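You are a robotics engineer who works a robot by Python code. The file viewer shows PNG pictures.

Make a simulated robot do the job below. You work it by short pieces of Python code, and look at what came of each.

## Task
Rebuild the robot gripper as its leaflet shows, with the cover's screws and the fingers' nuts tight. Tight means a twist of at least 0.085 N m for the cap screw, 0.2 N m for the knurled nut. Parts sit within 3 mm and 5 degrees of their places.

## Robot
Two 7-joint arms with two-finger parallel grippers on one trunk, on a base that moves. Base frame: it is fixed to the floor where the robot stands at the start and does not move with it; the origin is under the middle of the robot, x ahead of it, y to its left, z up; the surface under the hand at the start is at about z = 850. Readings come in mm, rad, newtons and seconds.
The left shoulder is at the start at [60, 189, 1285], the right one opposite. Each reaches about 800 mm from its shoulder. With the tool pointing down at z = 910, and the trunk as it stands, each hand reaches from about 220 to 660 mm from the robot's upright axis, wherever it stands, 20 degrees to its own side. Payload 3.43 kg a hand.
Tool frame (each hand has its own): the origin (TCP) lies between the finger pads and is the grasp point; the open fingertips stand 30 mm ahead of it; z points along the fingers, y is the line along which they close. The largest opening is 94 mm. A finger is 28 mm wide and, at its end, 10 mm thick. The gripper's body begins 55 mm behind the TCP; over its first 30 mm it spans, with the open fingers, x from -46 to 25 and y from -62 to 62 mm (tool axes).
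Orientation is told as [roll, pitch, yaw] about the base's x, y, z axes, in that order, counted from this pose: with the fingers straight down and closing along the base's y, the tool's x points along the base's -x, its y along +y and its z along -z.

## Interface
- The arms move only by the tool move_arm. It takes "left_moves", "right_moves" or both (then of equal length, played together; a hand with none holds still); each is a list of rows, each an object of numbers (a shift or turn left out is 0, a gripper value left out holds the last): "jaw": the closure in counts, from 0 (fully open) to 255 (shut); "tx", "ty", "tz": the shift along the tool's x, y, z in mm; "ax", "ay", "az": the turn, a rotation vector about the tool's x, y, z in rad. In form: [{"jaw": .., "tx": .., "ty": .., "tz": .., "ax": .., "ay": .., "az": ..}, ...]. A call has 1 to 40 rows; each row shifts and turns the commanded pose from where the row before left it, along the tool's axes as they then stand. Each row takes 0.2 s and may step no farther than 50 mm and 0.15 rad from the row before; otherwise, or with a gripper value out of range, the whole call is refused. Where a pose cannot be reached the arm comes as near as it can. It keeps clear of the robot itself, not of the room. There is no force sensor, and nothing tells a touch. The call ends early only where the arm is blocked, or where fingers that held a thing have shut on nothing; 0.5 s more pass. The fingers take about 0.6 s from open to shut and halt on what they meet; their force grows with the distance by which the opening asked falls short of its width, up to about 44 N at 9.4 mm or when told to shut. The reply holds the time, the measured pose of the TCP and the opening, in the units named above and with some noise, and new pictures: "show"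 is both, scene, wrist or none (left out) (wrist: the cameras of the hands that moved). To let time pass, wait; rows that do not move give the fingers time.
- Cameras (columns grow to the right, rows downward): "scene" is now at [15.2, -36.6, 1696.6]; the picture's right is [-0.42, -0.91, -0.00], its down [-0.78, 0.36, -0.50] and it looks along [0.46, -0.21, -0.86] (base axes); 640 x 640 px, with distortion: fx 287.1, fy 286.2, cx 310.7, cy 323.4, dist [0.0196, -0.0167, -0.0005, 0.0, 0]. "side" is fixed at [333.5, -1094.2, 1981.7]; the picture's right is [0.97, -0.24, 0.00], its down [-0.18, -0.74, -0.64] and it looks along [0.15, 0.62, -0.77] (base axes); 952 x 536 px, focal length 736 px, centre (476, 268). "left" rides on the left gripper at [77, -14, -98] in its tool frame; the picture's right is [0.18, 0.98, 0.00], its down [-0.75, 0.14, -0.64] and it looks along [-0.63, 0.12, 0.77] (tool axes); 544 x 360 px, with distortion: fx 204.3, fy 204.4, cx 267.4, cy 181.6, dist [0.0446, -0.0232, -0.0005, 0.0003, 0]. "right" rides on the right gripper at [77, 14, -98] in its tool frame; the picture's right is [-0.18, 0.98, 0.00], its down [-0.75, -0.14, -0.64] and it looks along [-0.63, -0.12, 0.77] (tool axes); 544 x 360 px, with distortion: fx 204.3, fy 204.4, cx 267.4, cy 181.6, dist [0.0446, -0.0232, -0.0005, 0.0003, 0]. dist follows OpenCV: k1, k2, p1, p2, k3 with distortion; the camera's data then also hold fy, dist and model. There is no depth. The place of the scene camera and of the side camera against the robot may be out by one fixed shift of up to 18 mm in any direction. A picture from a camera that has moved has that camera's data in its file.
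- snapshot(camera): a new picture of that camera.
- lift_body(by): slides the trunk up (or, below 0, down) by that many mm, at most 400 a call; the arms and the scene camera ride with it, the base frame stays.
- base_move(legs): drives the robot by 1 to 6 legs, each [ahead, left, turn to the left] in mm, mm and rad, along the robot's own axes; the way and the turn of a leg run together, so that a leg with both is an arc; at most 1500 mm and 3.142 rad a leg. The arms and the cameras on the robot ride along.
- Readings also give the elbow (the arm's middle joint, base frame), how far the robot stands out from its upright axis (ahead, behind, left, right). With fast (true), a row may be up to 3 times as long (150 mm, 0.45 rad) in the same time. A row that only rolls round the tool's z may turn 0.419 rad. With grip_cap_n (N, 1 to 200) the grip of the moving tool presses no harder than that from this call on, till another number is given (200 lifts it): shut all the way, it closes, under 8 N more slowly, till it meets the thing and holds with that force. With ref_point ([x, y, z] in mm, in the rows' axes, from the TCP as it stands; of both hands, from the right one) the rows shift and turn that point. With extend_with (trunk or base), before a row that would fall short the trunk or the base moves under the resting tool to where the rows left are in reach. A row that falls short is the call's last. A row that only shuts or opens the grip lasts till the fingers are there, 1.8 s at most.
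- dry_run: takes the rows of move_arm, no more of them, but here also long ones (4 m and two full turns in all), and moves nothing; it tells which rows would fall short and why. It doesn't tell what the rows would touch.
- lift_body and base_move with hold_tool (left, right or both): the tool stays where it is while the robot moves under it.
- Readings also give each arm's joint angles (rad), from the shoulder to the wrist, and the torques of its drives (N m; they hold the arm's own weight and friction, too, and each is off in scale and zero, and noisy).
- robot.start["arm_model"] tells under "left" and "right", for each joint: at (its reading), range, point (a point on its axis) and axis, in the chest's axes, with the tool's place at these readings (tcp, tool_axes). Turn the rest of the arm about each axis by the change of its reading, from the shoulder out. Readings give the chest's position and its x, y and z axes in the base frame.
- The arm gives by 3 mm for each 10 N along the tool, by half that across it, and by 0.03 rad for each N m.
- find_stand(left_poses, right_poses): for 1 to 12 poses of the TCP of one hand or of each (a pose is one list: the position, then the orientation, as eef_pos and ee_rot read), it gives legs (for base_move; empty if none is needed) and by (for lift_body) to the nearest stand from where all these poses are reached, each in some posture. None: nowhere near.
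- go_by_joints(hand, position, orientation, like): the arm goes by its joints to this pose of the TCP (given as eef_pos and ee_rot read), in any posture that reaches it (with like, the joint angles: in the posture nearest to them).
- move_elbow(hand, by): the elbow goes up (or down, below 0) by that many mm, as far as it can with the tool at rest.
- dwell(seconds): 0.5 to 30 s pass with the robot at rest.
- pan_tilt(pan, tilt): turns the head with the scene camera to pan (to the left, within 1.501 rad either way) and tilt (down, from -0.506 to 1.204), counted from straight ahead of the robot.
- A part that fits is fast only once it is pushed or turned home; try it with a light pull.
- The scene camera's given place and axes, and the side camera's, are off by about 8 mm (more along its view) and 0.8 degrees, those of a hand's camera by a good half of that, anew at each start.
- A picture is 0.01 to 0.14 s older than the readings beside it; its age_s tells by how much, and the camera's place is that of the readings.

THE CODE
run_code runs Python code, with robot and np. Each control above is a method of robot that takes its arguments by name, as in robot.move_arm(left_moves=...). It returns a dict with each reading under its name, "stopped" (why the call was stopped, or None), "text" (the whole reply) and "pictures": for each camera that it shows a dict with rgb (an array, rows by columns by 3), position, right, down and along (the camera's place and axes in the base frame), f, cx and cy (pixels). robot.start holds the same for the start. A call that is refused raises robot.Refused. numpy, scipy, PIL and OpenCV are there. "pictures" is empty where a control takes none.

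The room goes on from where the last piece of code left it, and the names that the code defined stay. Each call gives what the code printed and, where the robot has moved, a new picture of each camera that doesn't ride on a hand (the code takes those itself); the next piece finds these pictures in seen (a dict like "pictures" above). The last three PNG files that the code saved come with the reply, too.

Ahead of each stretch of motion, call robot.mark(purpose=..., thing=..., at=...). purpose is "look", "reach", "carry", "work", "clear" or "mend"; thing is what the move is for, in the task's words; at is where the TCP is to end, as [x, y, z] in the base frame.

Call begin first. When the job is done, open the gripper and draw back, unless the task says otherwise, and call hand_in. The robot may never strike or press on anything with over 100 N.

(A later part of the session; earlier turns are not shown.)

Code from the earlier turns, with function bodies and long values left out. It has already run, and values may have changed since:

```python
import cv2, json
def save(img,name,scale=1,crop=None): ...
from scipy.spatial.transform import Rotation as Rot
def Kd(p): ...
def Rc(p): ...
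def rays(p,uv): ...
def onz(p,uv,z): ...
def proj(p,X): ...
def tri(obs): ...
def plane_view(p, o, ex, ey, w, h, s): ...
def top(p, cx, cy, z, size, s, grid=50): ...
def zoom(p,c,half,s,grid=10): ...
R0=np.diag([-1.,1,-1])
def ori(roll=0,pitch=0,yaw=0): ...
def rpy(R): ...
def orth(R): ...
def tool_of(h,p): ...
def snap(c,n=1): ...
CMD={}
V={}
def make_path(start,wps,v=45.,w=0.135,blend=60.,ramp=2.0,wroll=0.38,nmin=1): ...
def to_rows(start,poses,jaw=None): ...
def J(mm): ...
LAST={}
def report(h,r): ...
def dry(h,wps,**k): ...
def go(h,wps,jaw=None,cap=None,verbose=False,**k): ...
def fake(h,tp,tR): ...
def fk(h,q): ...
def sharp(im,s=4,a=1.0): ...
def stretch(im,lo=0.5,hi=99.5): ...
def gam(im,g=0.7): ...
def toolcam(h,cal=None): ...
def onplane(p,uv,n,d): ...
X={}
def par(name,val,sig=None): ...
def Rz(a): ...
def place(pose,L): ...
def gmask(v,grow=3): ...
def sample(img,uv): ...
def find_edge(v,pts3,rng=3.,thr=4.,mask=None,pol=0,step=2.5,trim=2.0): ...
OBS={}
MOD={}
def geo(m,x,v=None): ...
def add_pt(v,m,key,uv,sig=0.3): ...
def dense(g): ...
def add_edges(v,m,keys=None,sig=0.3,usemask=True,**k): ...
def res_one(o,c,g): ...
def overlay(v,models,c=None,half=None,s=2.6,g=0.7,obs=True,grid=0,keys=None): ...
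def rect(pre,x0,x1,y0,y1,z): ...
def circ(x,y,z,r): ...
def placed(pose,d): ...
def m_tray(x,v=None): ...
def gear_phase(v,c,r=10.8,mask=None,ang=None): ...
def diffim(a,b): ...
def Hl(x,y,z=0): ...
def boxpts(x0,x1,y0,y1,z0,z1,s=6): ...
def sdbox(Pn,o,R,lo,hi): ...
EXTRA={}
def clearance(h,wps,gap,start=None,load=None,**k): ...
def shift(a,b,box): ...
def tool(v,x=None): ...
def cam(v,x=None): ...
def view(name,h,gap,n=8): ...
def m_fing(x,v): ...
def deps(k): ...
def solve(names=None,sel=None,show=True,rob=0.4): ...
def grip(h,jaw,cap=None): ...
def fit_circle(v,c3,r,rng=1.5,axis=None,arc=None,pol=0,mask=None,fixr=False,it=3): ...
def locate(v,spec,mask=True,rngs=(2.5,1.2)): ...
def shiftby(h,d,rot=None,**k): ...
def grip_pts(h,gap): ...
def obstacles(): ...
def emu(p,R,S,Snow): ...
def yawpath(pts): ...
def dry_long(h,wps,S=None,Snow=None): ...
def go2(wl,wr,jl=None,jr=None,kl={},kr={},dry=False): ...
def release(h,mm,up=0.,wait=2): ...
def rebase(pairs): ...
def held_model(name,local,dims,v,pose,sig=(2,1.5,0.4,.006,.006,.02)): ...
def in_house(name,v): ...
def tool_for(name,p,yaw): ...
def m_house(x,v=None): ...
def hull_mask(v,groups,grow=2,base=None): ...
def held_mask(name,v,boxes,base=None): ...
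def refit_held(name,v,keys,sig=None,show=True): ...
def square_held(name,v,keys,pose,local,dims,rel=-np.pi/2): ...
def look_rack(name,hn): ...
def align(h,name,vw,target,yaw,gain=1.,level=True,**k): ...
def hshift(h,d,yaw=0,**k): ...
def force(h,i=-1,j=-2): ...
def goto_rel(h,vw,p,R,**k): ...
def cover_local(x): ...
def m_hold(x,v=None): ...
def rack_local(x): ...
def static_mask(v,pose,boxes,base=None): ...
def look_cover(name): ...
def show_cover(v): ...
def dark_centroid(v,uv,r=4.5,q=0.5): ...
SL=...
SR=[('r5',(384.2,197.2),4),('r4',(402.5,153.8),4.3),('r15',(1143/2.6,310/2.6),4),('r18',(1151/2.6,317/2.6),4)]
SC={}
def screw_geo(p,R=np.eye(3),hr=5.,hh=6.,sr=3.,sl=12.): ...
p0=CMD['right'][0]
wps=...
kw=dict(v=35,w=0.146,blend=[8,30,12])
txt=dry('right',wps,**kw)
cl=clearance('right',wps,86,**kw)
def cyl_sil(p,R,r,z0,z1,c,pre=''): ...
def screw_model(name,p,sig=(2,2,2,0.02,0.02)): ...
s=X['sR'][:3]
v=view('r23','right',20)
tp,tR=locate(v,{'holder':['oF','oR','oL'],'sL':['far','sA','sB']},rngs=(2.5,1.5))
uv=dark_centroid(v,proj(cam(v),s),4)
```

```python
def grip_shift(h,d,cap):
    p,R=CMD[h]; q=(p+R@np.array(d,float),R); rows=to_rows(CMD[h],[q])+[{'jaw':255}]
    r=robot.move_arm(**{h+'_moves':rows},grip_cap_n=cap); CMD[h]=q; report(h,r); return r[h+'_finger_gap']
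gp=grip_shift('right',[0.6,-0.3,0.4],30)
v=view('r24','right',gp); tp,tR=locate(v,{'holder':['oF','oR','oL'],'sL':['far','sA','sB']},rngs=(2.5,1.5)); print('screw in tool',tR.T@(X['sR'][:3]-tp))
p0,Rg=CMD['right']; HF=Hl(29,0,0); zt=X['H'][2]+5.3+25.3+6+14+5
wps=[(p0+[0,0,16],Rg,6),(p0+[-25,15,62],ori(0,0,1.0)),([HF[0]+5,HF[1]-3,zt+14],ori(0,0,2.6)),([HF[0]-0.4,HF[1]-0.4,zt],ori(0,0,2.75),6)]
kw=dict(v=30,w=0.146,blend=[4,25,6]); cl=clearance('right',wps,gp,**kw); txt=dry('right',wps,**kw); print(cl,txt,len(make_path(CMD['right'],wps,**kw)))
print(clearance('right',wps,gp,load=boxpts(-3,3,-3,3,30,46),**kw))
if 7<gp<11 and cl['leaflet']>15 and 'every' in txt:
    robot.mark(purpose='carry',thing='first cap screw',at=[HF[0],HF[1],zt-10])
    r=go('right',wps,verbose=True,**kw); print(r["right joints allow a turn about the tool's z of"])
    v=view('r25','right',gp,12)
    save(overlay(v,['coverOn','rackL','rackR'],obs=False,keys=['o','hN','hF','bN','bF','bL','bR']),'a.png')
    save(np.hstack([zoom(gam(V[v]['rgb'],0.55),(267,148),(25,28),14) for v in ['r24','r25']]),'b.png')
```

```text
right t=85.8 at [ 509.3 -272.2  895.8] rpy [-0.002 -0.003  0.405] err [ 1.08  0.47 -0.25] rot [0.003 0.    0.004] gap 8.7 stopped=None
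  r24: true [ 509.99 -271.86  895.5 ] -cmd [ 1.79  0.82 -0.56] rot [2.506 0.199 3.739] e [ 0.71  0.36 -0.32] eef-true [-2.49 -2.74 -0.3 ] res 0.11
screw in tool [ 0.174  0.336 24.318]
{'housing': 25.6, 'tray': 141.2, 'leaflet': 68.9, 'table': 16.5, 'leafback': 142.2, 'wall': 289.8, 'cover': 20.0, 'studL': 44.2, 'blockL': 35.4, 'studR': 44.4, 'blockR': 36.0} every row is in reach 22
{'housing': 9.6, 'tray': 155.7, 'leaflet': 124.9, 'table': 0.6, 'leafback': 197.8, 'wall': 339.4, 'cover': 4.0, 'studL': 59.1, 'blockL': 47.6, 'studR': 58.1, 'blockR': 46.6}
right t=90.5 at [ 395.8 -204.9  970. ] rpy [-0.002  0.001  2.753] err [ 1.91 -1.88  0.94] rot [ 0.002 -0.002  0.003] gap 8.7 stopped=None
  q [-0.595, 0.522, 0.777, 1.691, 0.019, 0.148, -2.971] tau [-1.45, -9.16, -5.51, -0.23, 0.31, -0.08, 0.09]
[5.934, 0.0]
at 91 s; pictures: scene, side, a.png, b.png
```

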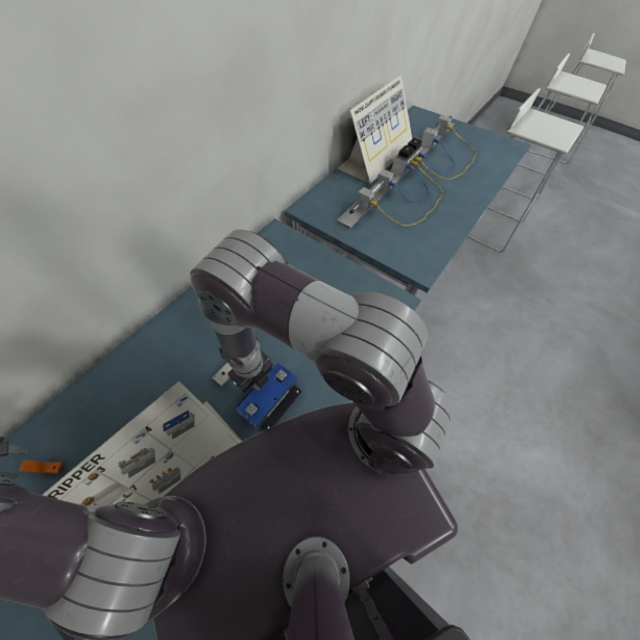

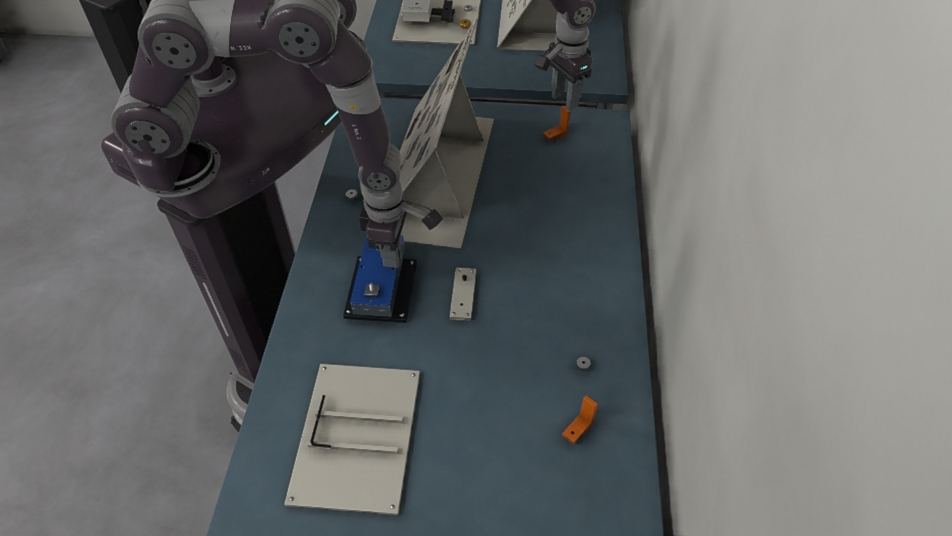

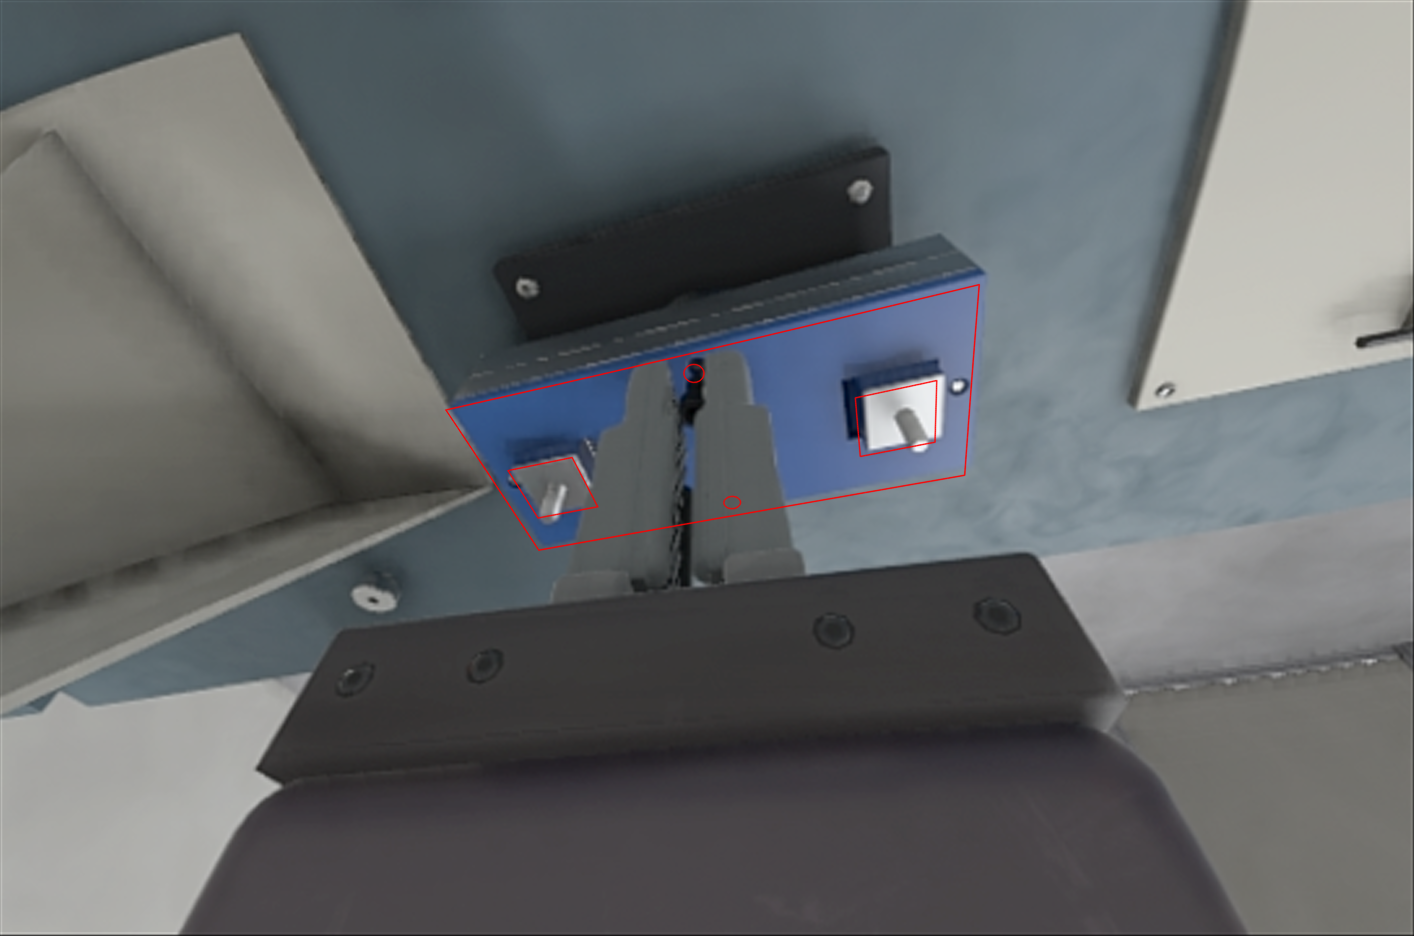

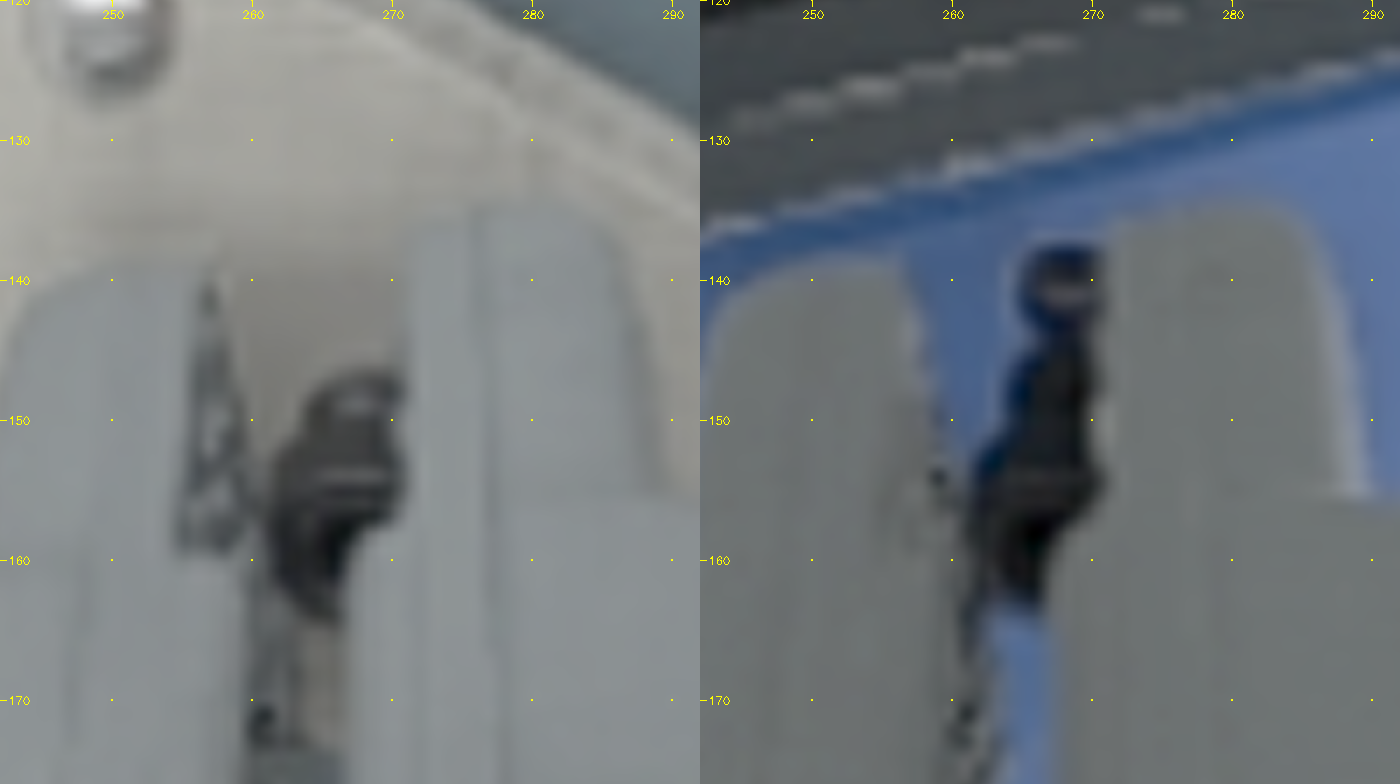

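```python
par('CC',list(Hl(0,0,5.4))+[X['H'][3],0,0],[0.3,0.3,0.6,0.003,0.001,0.001])
v='r25'
add_pt(v,'coverOn','pR',(958/2.6,385/2.6),1) if False else None
X['e_r25'][:3]=(Hl(29,0,5.4)-onz(cam(v),(268.4,140.7),X['H'][2]+5.4))
CV=['oN','oR','oL','hR']
for rg in [2.5,1.3]:
    add_edges(v,'coverOn',['oN','oR','oL','hR','lowF'],rng=rg); add_edges(v,'rackR',['bN','bF','bL','bR'],rng=rg); add_edges(v,'tray',['oN'],rng=rg)
    solve(['e_r25'],show=False)
print(X['e_r25'])
solve(show=['right','e_r25','CC','H','KR','Kd'])
tp,tR=tool(v); print('true',tp,'-cmd',tp-CMD['right'][0],'eef-true',V[v]['eef']-tp)
Q=Rz(X['H'][3]); print('tool in housing',Q.T@(tp-X['H'][:3]))
t4,R4=tool('r24'); st=R4.T@(X['sR'][:3]-t4); print(st)
def m_hs(x,v):
    tp,tR=tool(v,x); q=x['hs']; R=tR@cv2.Rodrigues(np.array([q[3],q[4],0.]))[0]@R0; p=tp+tR@q[:3]; hr,hh,sr,sl=x['Wd']; c=cam(v,x)['position']
    return {**cyl_sil(p,R,hr,-hh,0,c),**cyl_sil(p,R,sr,-hh-sl,-hh,c,'k'),'c':p}
par('hs',[st[0],0,st[2],0,0],[1,.2,.2,.02,.05]); MOD['hs']=(m_hs,['hs','Wd'],True); X['Wd'][3]=10
save(overlay(v,['coverOn','rackL','rackR','tray'],keys=['o','hN','hF','hR','lowF','bN','bF','bL','bR']),'a.png')
save(np.hstack([overlay(v,['hs','coverOn'],(267,148),(20,24),18,g=0.5,keys=['far','near','sA','sB','knear','ksA','ksB','hF']),zoom(gam(V[v]['rgb'],0.5),(267,148),(20,24),18,0)]),'b.png')
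for k in V:
    if 'e_'+k in X and 'cmd' in V[k] and k[0]=='r' and any(o[0]==k for o in OBS): print(k,'e',X['e_'+k][:3].round(1),'true-cmd',(tool(k)[0]-V[k]['cmd'][0]).round(1),'true-eef',(tool(k)[0]-V[k]['eef']).round(1),round(rpy(V[k]['tR'])[2],1))
```

```text
[-0.784  2.306  0.086  0.     0.001 -0.001]
CC [ 366.7889 -193.7989  918.8762   -0.3167    0.0002   -0.0001] +- [0.139 0.13  0.275 0.001 0.001 0.001]
H [ 366.7365 -193.7812  913.4538   -0.3152] +- [0.109 0.108 0.243 0.001]
KR [ 348.1241 -250.7158  899.6891    2.8257] +- [0.16  0.159 0.259 0.004]
Kd [21.7787 11.9903 73.9981 12.8396 11.9634 11.9983 27.0095 43.1945 12.4   ] +- [0.077 0.122 0.099 0.152 0.031 0.033 0.163 1.12  1.   ]
e_r25 [-0.6575  2.0318  0.1654  0.0004  0.0009 -0.0005] +- [0.275 0.216 0.292 0.001 0.001 0.001]
right [ 3.371   2.2075 -2.0364  0.0083  0.0019  0.0012] +- [0.171 0.123 0.24  0.001 0.001 0.001]
median |res| {'right0': 0.13, 'r2': 0.12, 'side0': 0.14, 'left0': 0.17, 'lf1': 0.14, 'r4': 0.11, 'r3': 0.12, 'side3': 0.18, 'r5': 0.14, 'r7': 0.12, 'r8': 0.13, 'r9': 0.15, 'r10': 0.15, 'l3': 0.19, 'l4': 0.14, 'r12': 0.14, 'r11': 0.13, 'l5': 0.14, 'l6': 0.1, 'l7': 0.16, 'l8': 0.16, 'l9': 0.17, 'l10': 0.16, 'l11': 0.14, 'l13': 0.1, 'l14': 0.15, 'l16': 0.12, 'l17': 0.15, 'l18': 0.11, 'l19': 0.16, 'l20': 0.17, 'r13': 0.18, 'r14': 0.19, 'r15': 0.1, 'l12': 0.13, 'l21': 0.16, 'r16': 0.1, 'r17': 0.08, 'r18': 0.13, 'r19': 0.11, 'r20': 0.1, 'r21': 0.12, 'r22': 0.14, 'r23': 0.1, 'r24': 0.11, 'r25': 0.26}
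bad [(('right0', 'cover', 'hR'), -0.58), (('side0', 'cover', 'hL'), -0.13), (('left0', 'house', 'fR'), 0.55), (('right0', 'fing', 'tipp'), 0.65), (('r4', 'house', 'oF'), 0.86), (('r5', 'house', 'iR'), -0.68), (('l3', 'rack2', 'cHeel'), -0.6), (('r2', 'rack1', 'cHeel'), 0.52), (('l20', 'house', 'iN'), 0.58), (('r13', 'cover', 'wlN'), 1.01), (('r14', 'hc', 'wlN'), -0.43), (('l12', 'rackL', 'bF'), 0.51), (('l7', 'sL', 'nA'), 0.5), (('r25', 'coverOn', 'lowF'), -0.61), (('r25', 'rackR', 'bR'), 0.95)]
true [ 395.149 -202.854  970.136] -cmd [1.257 0.155 1.101] eef-true [-1.949 -1.846 -1.536]
tool in housing [29.825  0.181 56.683]
[-0.121  0.281 24.438]
r5 e [-0.5  0.3  0.3] true-cmd [0.  0.3 0.1] true-eef [0.6 0.1 1. ] -0.8
r7 e [-0.5 -0.5  0.8] true-cmd [0.5 1.3 0.2] true-eef [1.9 0.7 0.3] -0.3
r8 e [-0.1 -0.2 -0.3] true-cmd [0.4 1.3 0.2] true-eef [1.5 0.6 0.7] -0.3
r9 e [-0.1 -0.  -0.9] true-cmd [ 0.9  0.5 -0.4] true-eef [0.2 2.1 1. ] -0.3
r10 e [-0.6 -0.6 -0.9] true-cmd [0.8 1.2 2.5] true-eef [0.8 1.1 0.5] -0.3
r11 e [-0.1  1.  -0.8] true-cmd [0.5 0.3 0.6] true-eef [ 0.6 -0.4  1.6] -1.1
r12 e [-0.3  0.1 -0.1] true-cmd [-0.1  0.1  1.1] true-eef [ 0.6 -0.2  1.6] -1.9
r13 e [-1.2 -0.1  0.1] true-cmd [-0.2 -0.2 -0.3] true-eef [ 1.2  0.3 -0.1] -1.9
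r14 e [0. 0. 0.] true-cmd [ 1.3 -0.  -0.4] true-eef [ 2.5  0.4 -0.3] -1.9
r15 e [0.4 0.3 0.2] true-cmd [ 0.8 -0.8  0.8] true-eef [-0.  -0.6  0.5] -1.9
r16 e [ 0.2  0.8 -1.1] true-cmd [ 0.3 -0.5  0.8] true-eef [ 1.7 -0.2  1.1] -1.9
r17 e [-0.7  1.4  0.5] true-cmd [-0.3 -0.2  4.1] true-eef [ 1.3 -0.4  0.6] -1.9
r18 e [1.  1.3 1. ] true-cmd [0.9 0.2 0.8] true-eef [1.9 1.1 2.2] -1.9
r19 e [0.1 0.4 0.1] true-cmd [ 0.6 -0.  -0.2] true-eef [0.9 1.7 0.7] -1.9
r20 e [ 0.1 -0.1 -0.7] true-cmd [0.7 0.  3.5] true-eef [ 0.8  1.5 -0.2] -1.9
r21 e [-1.2  0.2 -0. ] true-cmd [-0.2  0.2 -0.3] true-eef [2. 0. 0.] -1.9
r22 e [ 0.4  0.6 -0.1] true-cmd [1.  0.2 0.1] true-eef [ 1.4  0.4 -0.1] 0.4
r23 e [ 0.3  1.3 -0.2] true-cmd [1.3 0.9 0.4] true-eef [1.1 2.  0.6] 0.4
r24 e [ 0.5  0.1 -0.3] true-cmd [ 1.6  0.5 -0.5] true-eef [2.3 2.4 0.3] 0.4
r25 e [-0.7  2.   0.2] true-cmd [1.3 0.2 1.1] true-eef [1.9 1.8 1.5] 2.8
at 91 s; pictures: a.png, b.png
```

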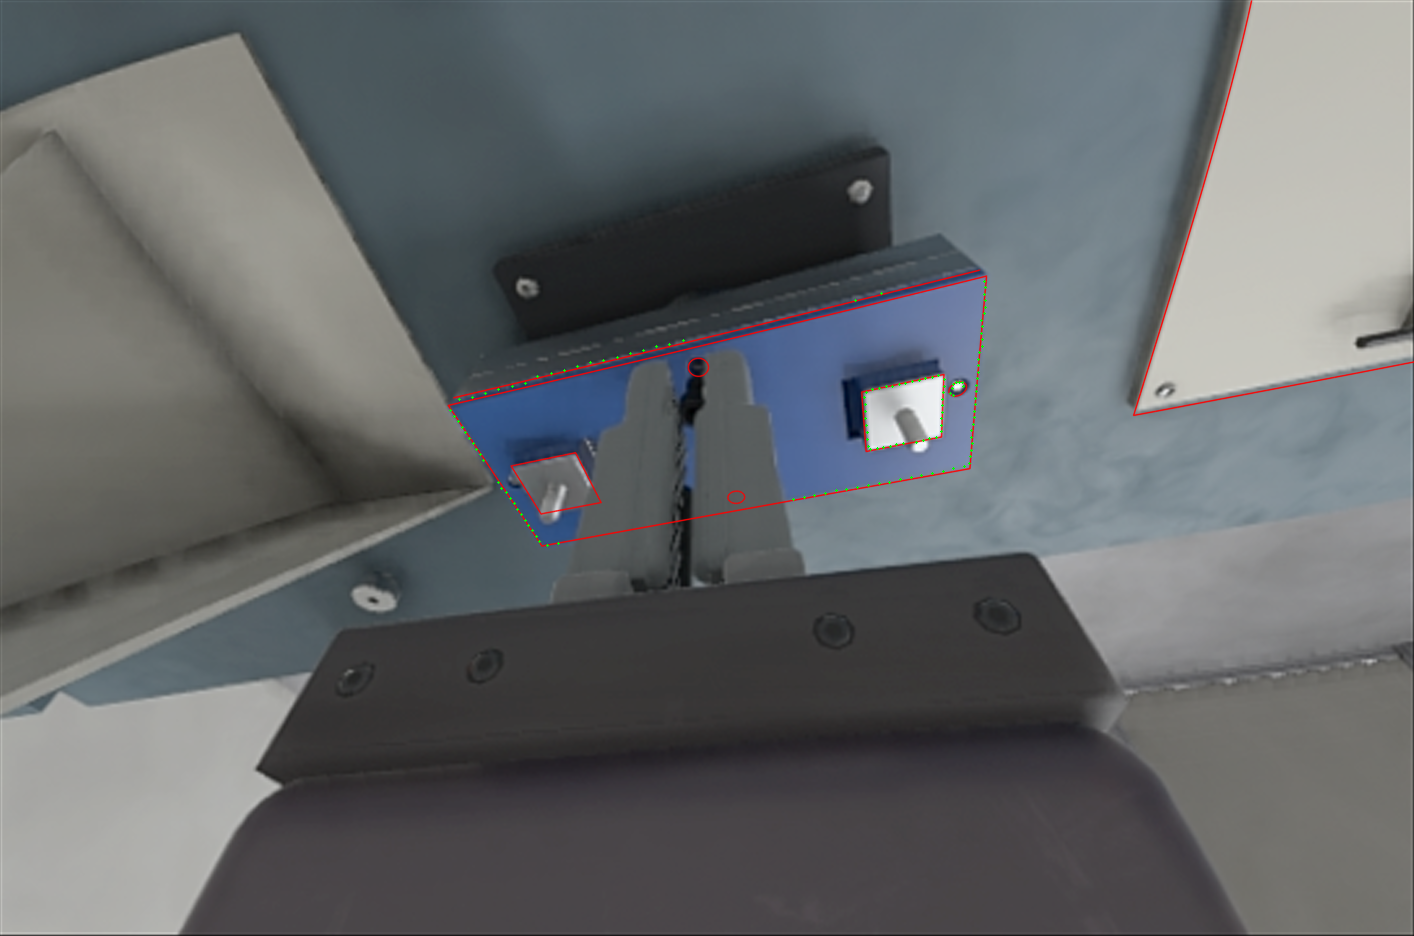

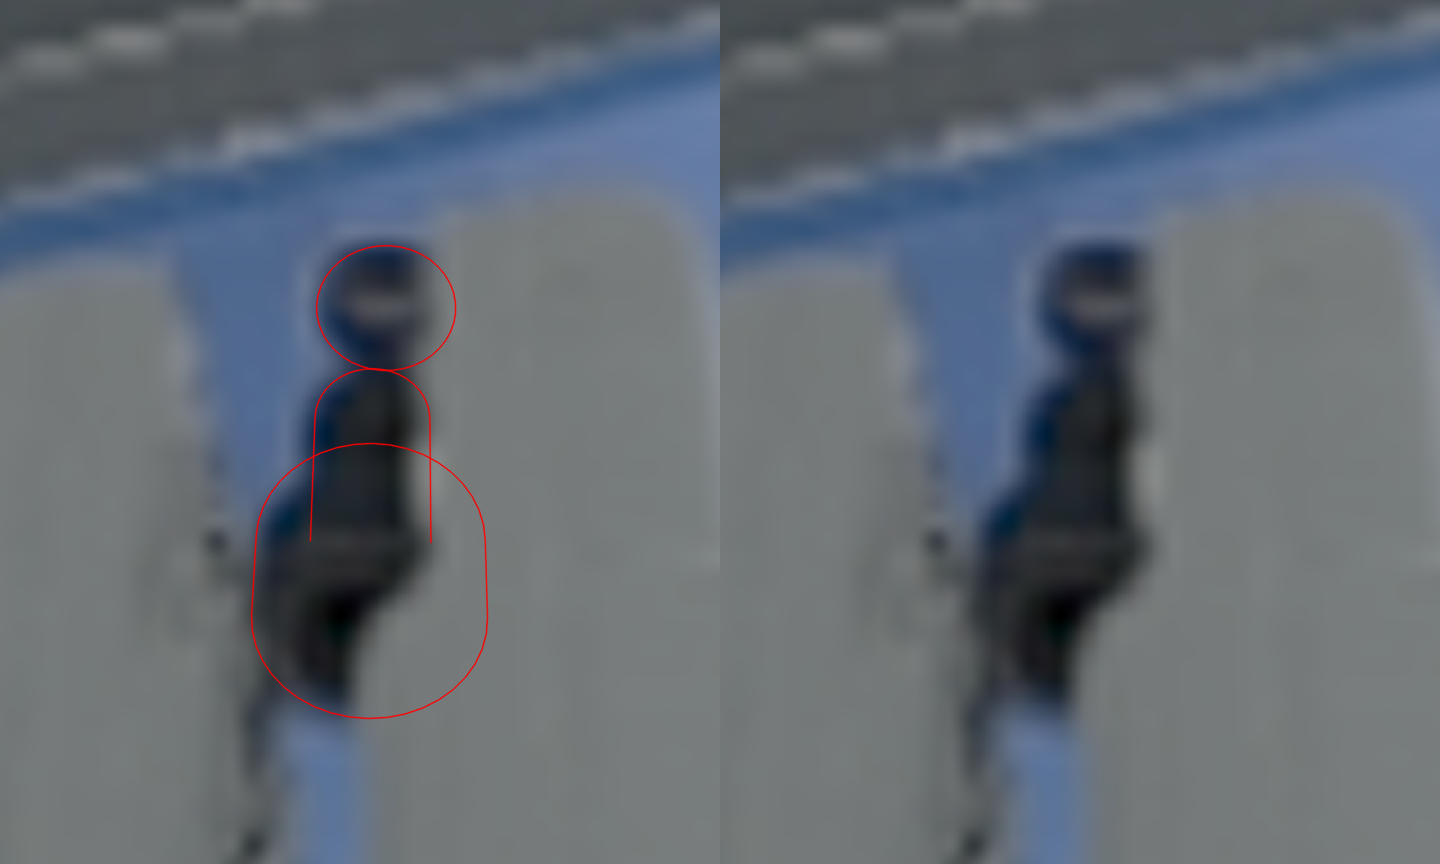

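```python
OFF={'right':np.array([0.7,0.2,0.2]),'left':np.array([-2.0,0.9,0.6])}
def view_c(name,h,n=8,sig=(.8,.8,1.5)):
    """view whose pose prior blends the command with the readings"""
    v=view(name,h,LAST['r'][h+'_finger_gap'],n); p=V[v]
    m=0.6*(CMD[h][0]+OFF[h])+0.2*p['tp']+0.2*(p['eef']+[1.2,0.8,0.5]); m[2]=0.5*p['tp'][2]+0.5*(p['eef'][2]+0.5)
    par('e_'+v,np.r_[m-p['tp'],0,0,0],list(sig)+[.0015]*3); return v
def sil_keys(v,pose,W,L,pre,low=None):
    q=Rz(pose[3]).T@(cam(v)['position']-pose[:3]); ks=[]
    for k,vis in (('N',q[0]<-W+2),('F',q[0]>W-2),('R',q[1]<-L+2),('L',q[1]>L-2)):
        if not vis: ks.append(pre+k)
        elif low: ks.append(low+k)
    return ks
def look_top(name,h='right',blocks=('rackL','rackR'),mask=None,quiet=False):
    v=view_c(name,h)
    spec={'coverOn':sil_keys(v,X['CC'],36,85,'o','low')}; spec.update({b:['bN','bF','bL','bR'] for b in blocks})
    for rg in (3,1.5):
        mk=True if mask is None else mask(v)
        for m,keys in spec.items(): add_edges(v,m,keys,rng=rg,usemask=mk)
        rr=solve(['e_'+v],sel=lambda k:k[0]==v,show=False)
    tp,tR=tool(v); Q=Rz(X['H'][3]); q=Q.T@(tp-X['H'][:3])
    print(f"  {v}: tool in housing {q.round(2)} true-cmd {(Q.T@(tp-CMD[h][0])).round(2)} tilt {(Q.T@tR[:,2])[:2]*1000} res {np.median(np.abs(np.concatenate(list(rr.values())))):.2f} n {len(rr)}")
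    return v,q
def tip_in_house(v,t):
    tp,tR=tool(v); return Rz(X['H'][3]).T@(tp+tR@np.array(t,float)-X['H'][:3])
X['hs'][0]=0.2; TIP=[0.2,0,40.3]
def show_screw(v,n='b.png'):
    save(np.hstack([overlay(v,['hs','coverOn'],(267,150),(20,20),18,g=0.5,obs=False,keys=['far','near','sA','sB','knear','ksA','ksB','hF','hN']),zoom(gam(V[v]['rgb'],0.5),(267,150),(20,20),18,0)]),n)
hshift('right',[-0.9,-0.1,-9.3],v=4,verbose=True)
v,q=look_top('r26'); t=tip_in_house(v,TIP); print(t)
if np.hypot(t[0]-29,t[1])<0.7:
    hshift('right',[0.7*(29-t[0]),-0.7*t[1],2.0-t[2]],v=2.2,verbose=True); force('right')
    v,q=look_top('r27'); t=tip_in_house(v,TIP); print(t)
show_screw(v)
```

```text
right t=91.6 at [ 393.  -203.6  959.5] rpy [-0.004  0.002  2.753] err [ 0.   -0.82 -0.24] rot [ 0.003 -0.004  0.003] gap 8.7 stopped=None
  q [-0.597, 0.546, 0.787, 1.676, 0.023, 0.127, -2.972] tau [-1.29, -9.28, -5.12, 0.0, 0.32, 0.01, 0.07]
  r26: tool in housing [28.88  0.04 47.4 ] true-cmd [1.1  0.5  1.12] tilt [1.785 3.367] res 0.25 n 12
[29.148  0.164  7.098]
right t=92.5 at [ 392.6 -203.1  955.1] rpy [-0.004  0.005  2.753] err [-0.22 -0.25  0.45] rot [ 0.002 -0.006  0.003] gap 8.8 stopped=None
  q [-0.597, 0.56, 0.792, 1.667, 0.024, 0.113, -2.974] tau [-1.68, -8.6, -4.67, 0.38, 0.2, 0.43, 0.06]
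  force on hand (housing axes) [ 0.3 -0.9  0.4] Tz -0.026
  r27: tool in housing [28.82 -0.19 41.88] true-cmd [1.15 0.38 0.7 ] tilt [4.664 3.055] res 0.24 n 12
[29.212 -0.077  1.582]
at 92 s; pictures: scene, side, b.png
```

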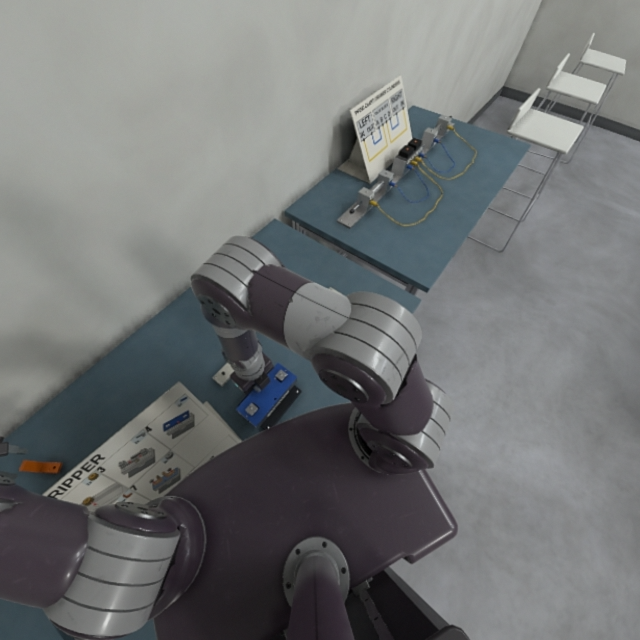

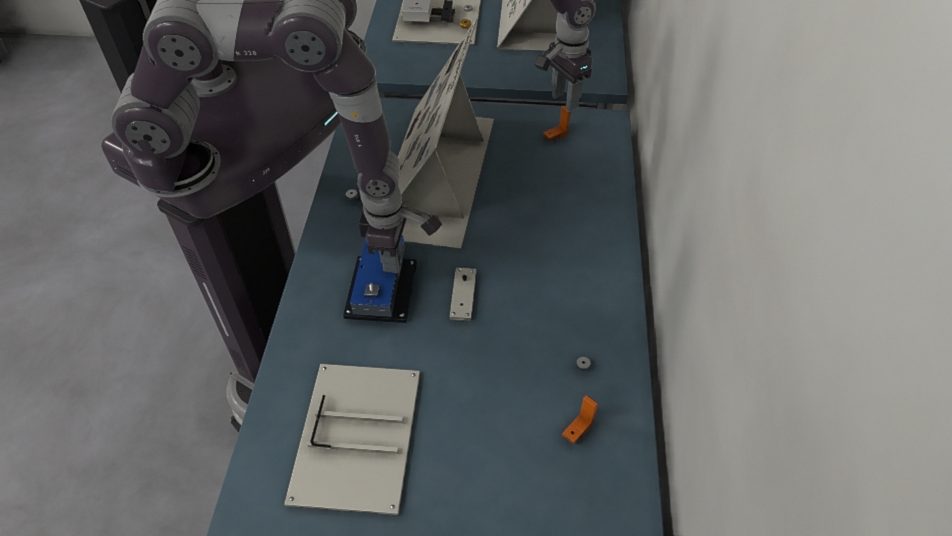

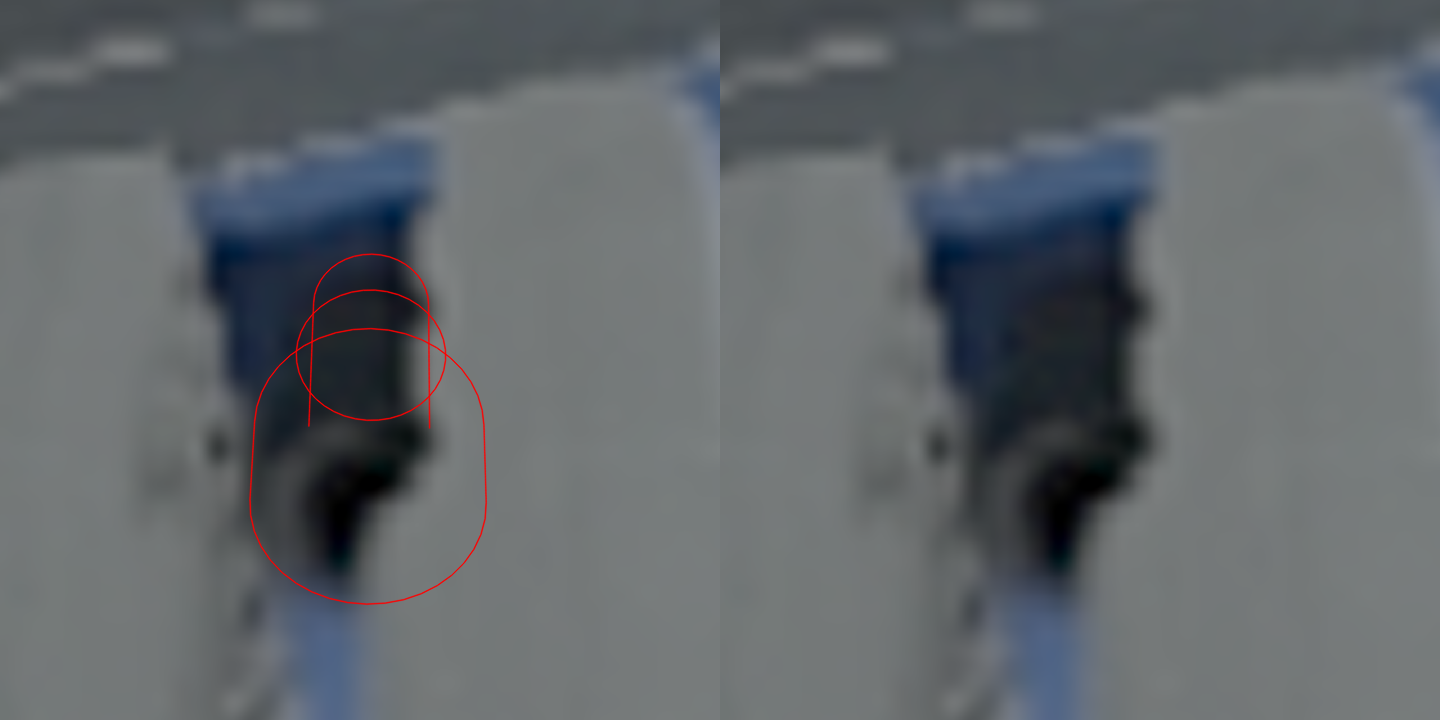

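```python
hshift('right',[-0.15,0.05,-3.8],v=2,verbose=True); force('right',-1,-3)
v,q=look_top('r28'); t=tip_in_house(v,TIP); print(t); show_screw(v)
```

```text
right t=93.3 at [ 394.2 -204.3  953.4] rpy [-0.003  0.005  2.752] err [ 1.49 -1.49  2.54] rot [ 0.001 -0.005  0.002] gap 8.7 stopped=None
  q [-0.595, 0.565, 0.792, 1.662, 0.024, 0.112, -2.976] tau [-1.35, -5.61, -3.36, 0.82, 0.35, 0.41, 0.08]
  force on hand (housing axes) [-0.5 -0.3  8.8] Tz 0.011
  r28: tool in housing [29.09 -0.18 40.51] true-cmd [1.56 0.34 3.13] tilt [4.606 2.709] res 0.20 n 12
[29.471 -0.084  0.216]
at 93 s; pictures: scene, side, b.png
```

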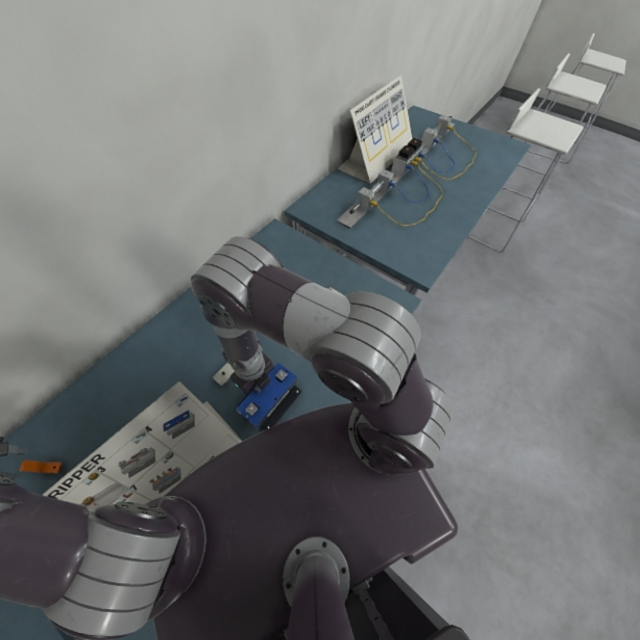

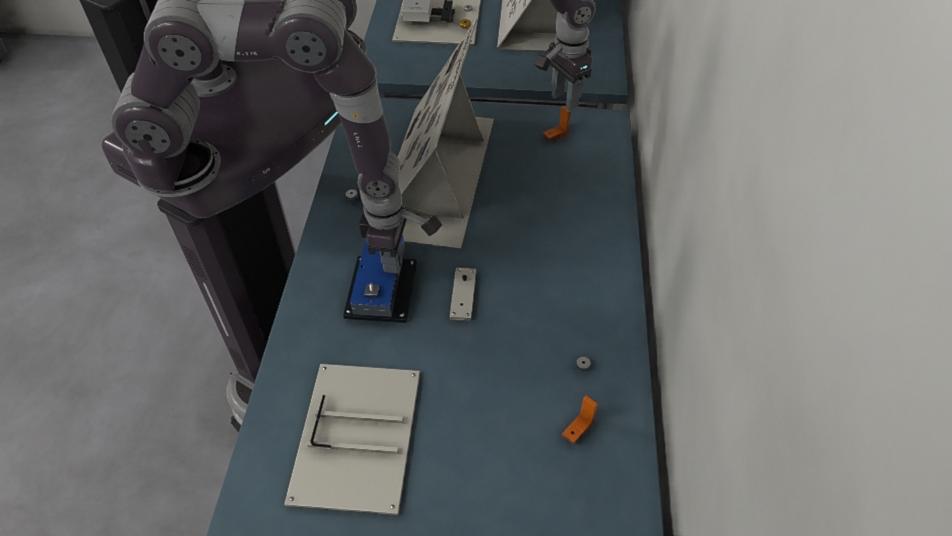

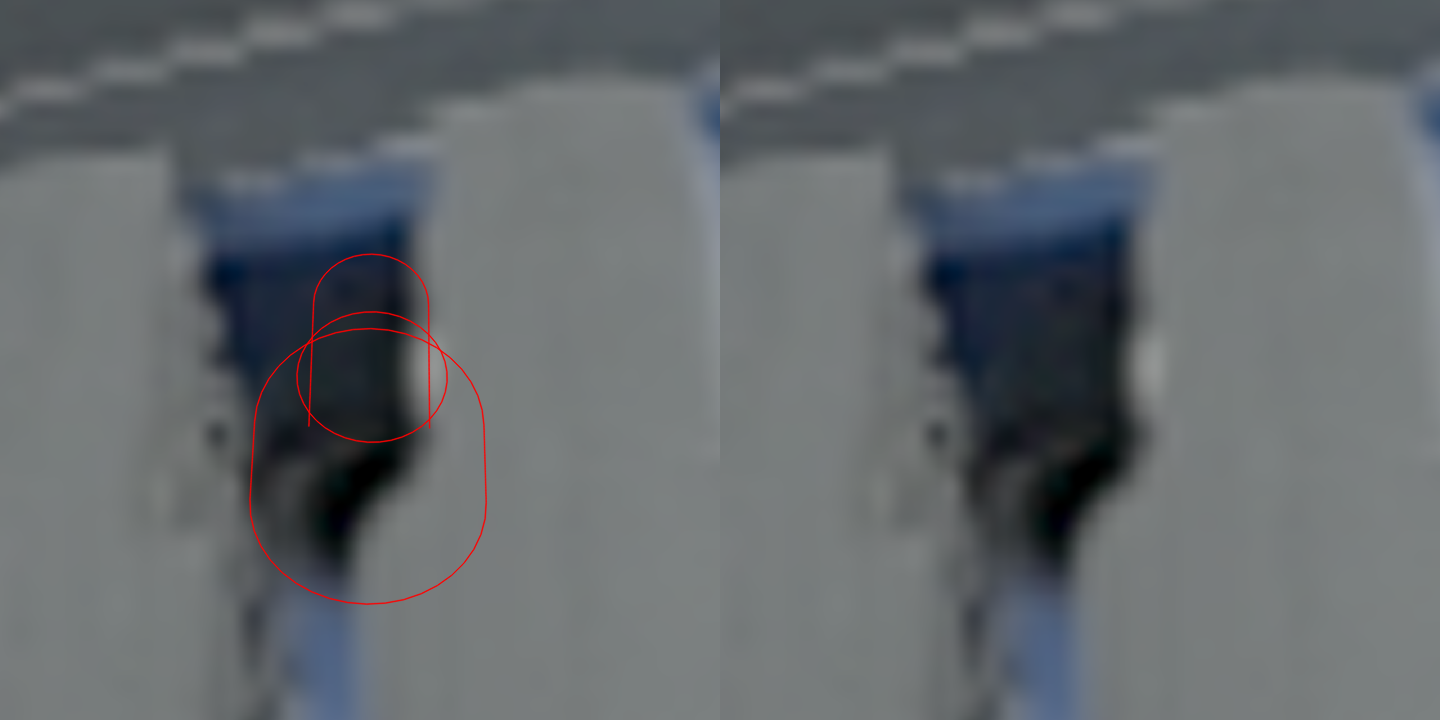

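```python
def roll_poses(h,ang,w=0.41,ramp=1.5):
    n=1
    while True:
        k=np.arange(n)+0.5; vel=np.minimum(1,np.minimum(k+0.25,n-k+0.25)/ramp)
        if vel.sum()*w>=abs(ang): break
        n+=1
    return ang*vel/vel.sum()
def roll(h,ang,w=0.41,pre=[],post=[],cap=None):
    rows=list(pre)+[{'az':float(a)} for a in (roll_poses(h,ang,w) if ang else [])]+list(post)
    return run_rows(h,rows,cap)
def run_rows(h,rows,cap=None):
    kw={} if cap is None else {'grip_cap_n':cap}
    r=robot.move_arm(**{h+'_moves':rows},**kw); p,R=CMD[h]
    for a in rows:
        p=p+R@np.array([a.get(k,0.) for k in('tx','ty','tz')]); R=R@Rot.from_rotvec([a.get(k,0.) for k in('ax','ay','az')]).as_matrix()
    CMD[h]=(p,R)
    if r['stopped']: print(r['text'])
    report(h,r); print('  q',r[h+'_joint angles'],'tau',r[h+'_joint torques'],r.get(h+" joints allow a turn about the tool's z of")); return r
def sweep_clear(h,ang,gap,p=None):
    p=CMD[h][0] if p is None else p; R=CMD[h][1]
    return clearance(h,[(p,R@Rz(ang*f)) for f in(.25,.5,.75,1)],gap,start=(p,R),blend=0)
cl=sweep_clear('right',5.85,20); print(cl)
if cl['leaflet']>8:
    robot.mark(purpose='work',thing='first cap screw',at=Hl(29,0,36).tolist())
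    roll('right',2.9); force('right',-1,-4)
    v,q=look_top('r29'); t=tip_in_house(v,TIP); print(t); show_screw(v)
    save(overlay(v,['coverOn','rackL','rackR'],keys=['o','low','bN','bF','bL','bR']),'a.png')
```

```text
{'housing': 7.4, 'tray': 167.2, 'leaflet': 18.2, 'table': 70.8, 'leafback': 94.7, 'wall': 365.6, 'cover': 1.8, 'studL': 34.7, 'blockL': 26.9, 'studR': 33.2, 'blockR': 25.3}
right t=95.5 at [ 395.1 -203.2  953.5] rpy [-0.003 -0.002 -0.147] err [ 2.38 -0.37  2.63] rot [-0.003 -0.001  0.003] gap 8.7 stopped=None
  q [-0.597, 0.602, 0.737, 1.695, -0.002, 0.106, -0.049] tau [-1.16, -7.06, -4.32, 0.48, 0.27, 0.17, 0.12] [5.76, -2.967]
  force on hand (housing axes) [-0.3  0.4  5.1] Tz 0.039
  r29: tool in housing [28.94  0.13 39.45] true-cmd [1.42 0.65 2.07] tilt [ 2.509 -3.103] res 0.32 n 12
[28.844 -0.031 -0.851]
at 96 s; pictures: scene, side, b.png, a.png
```

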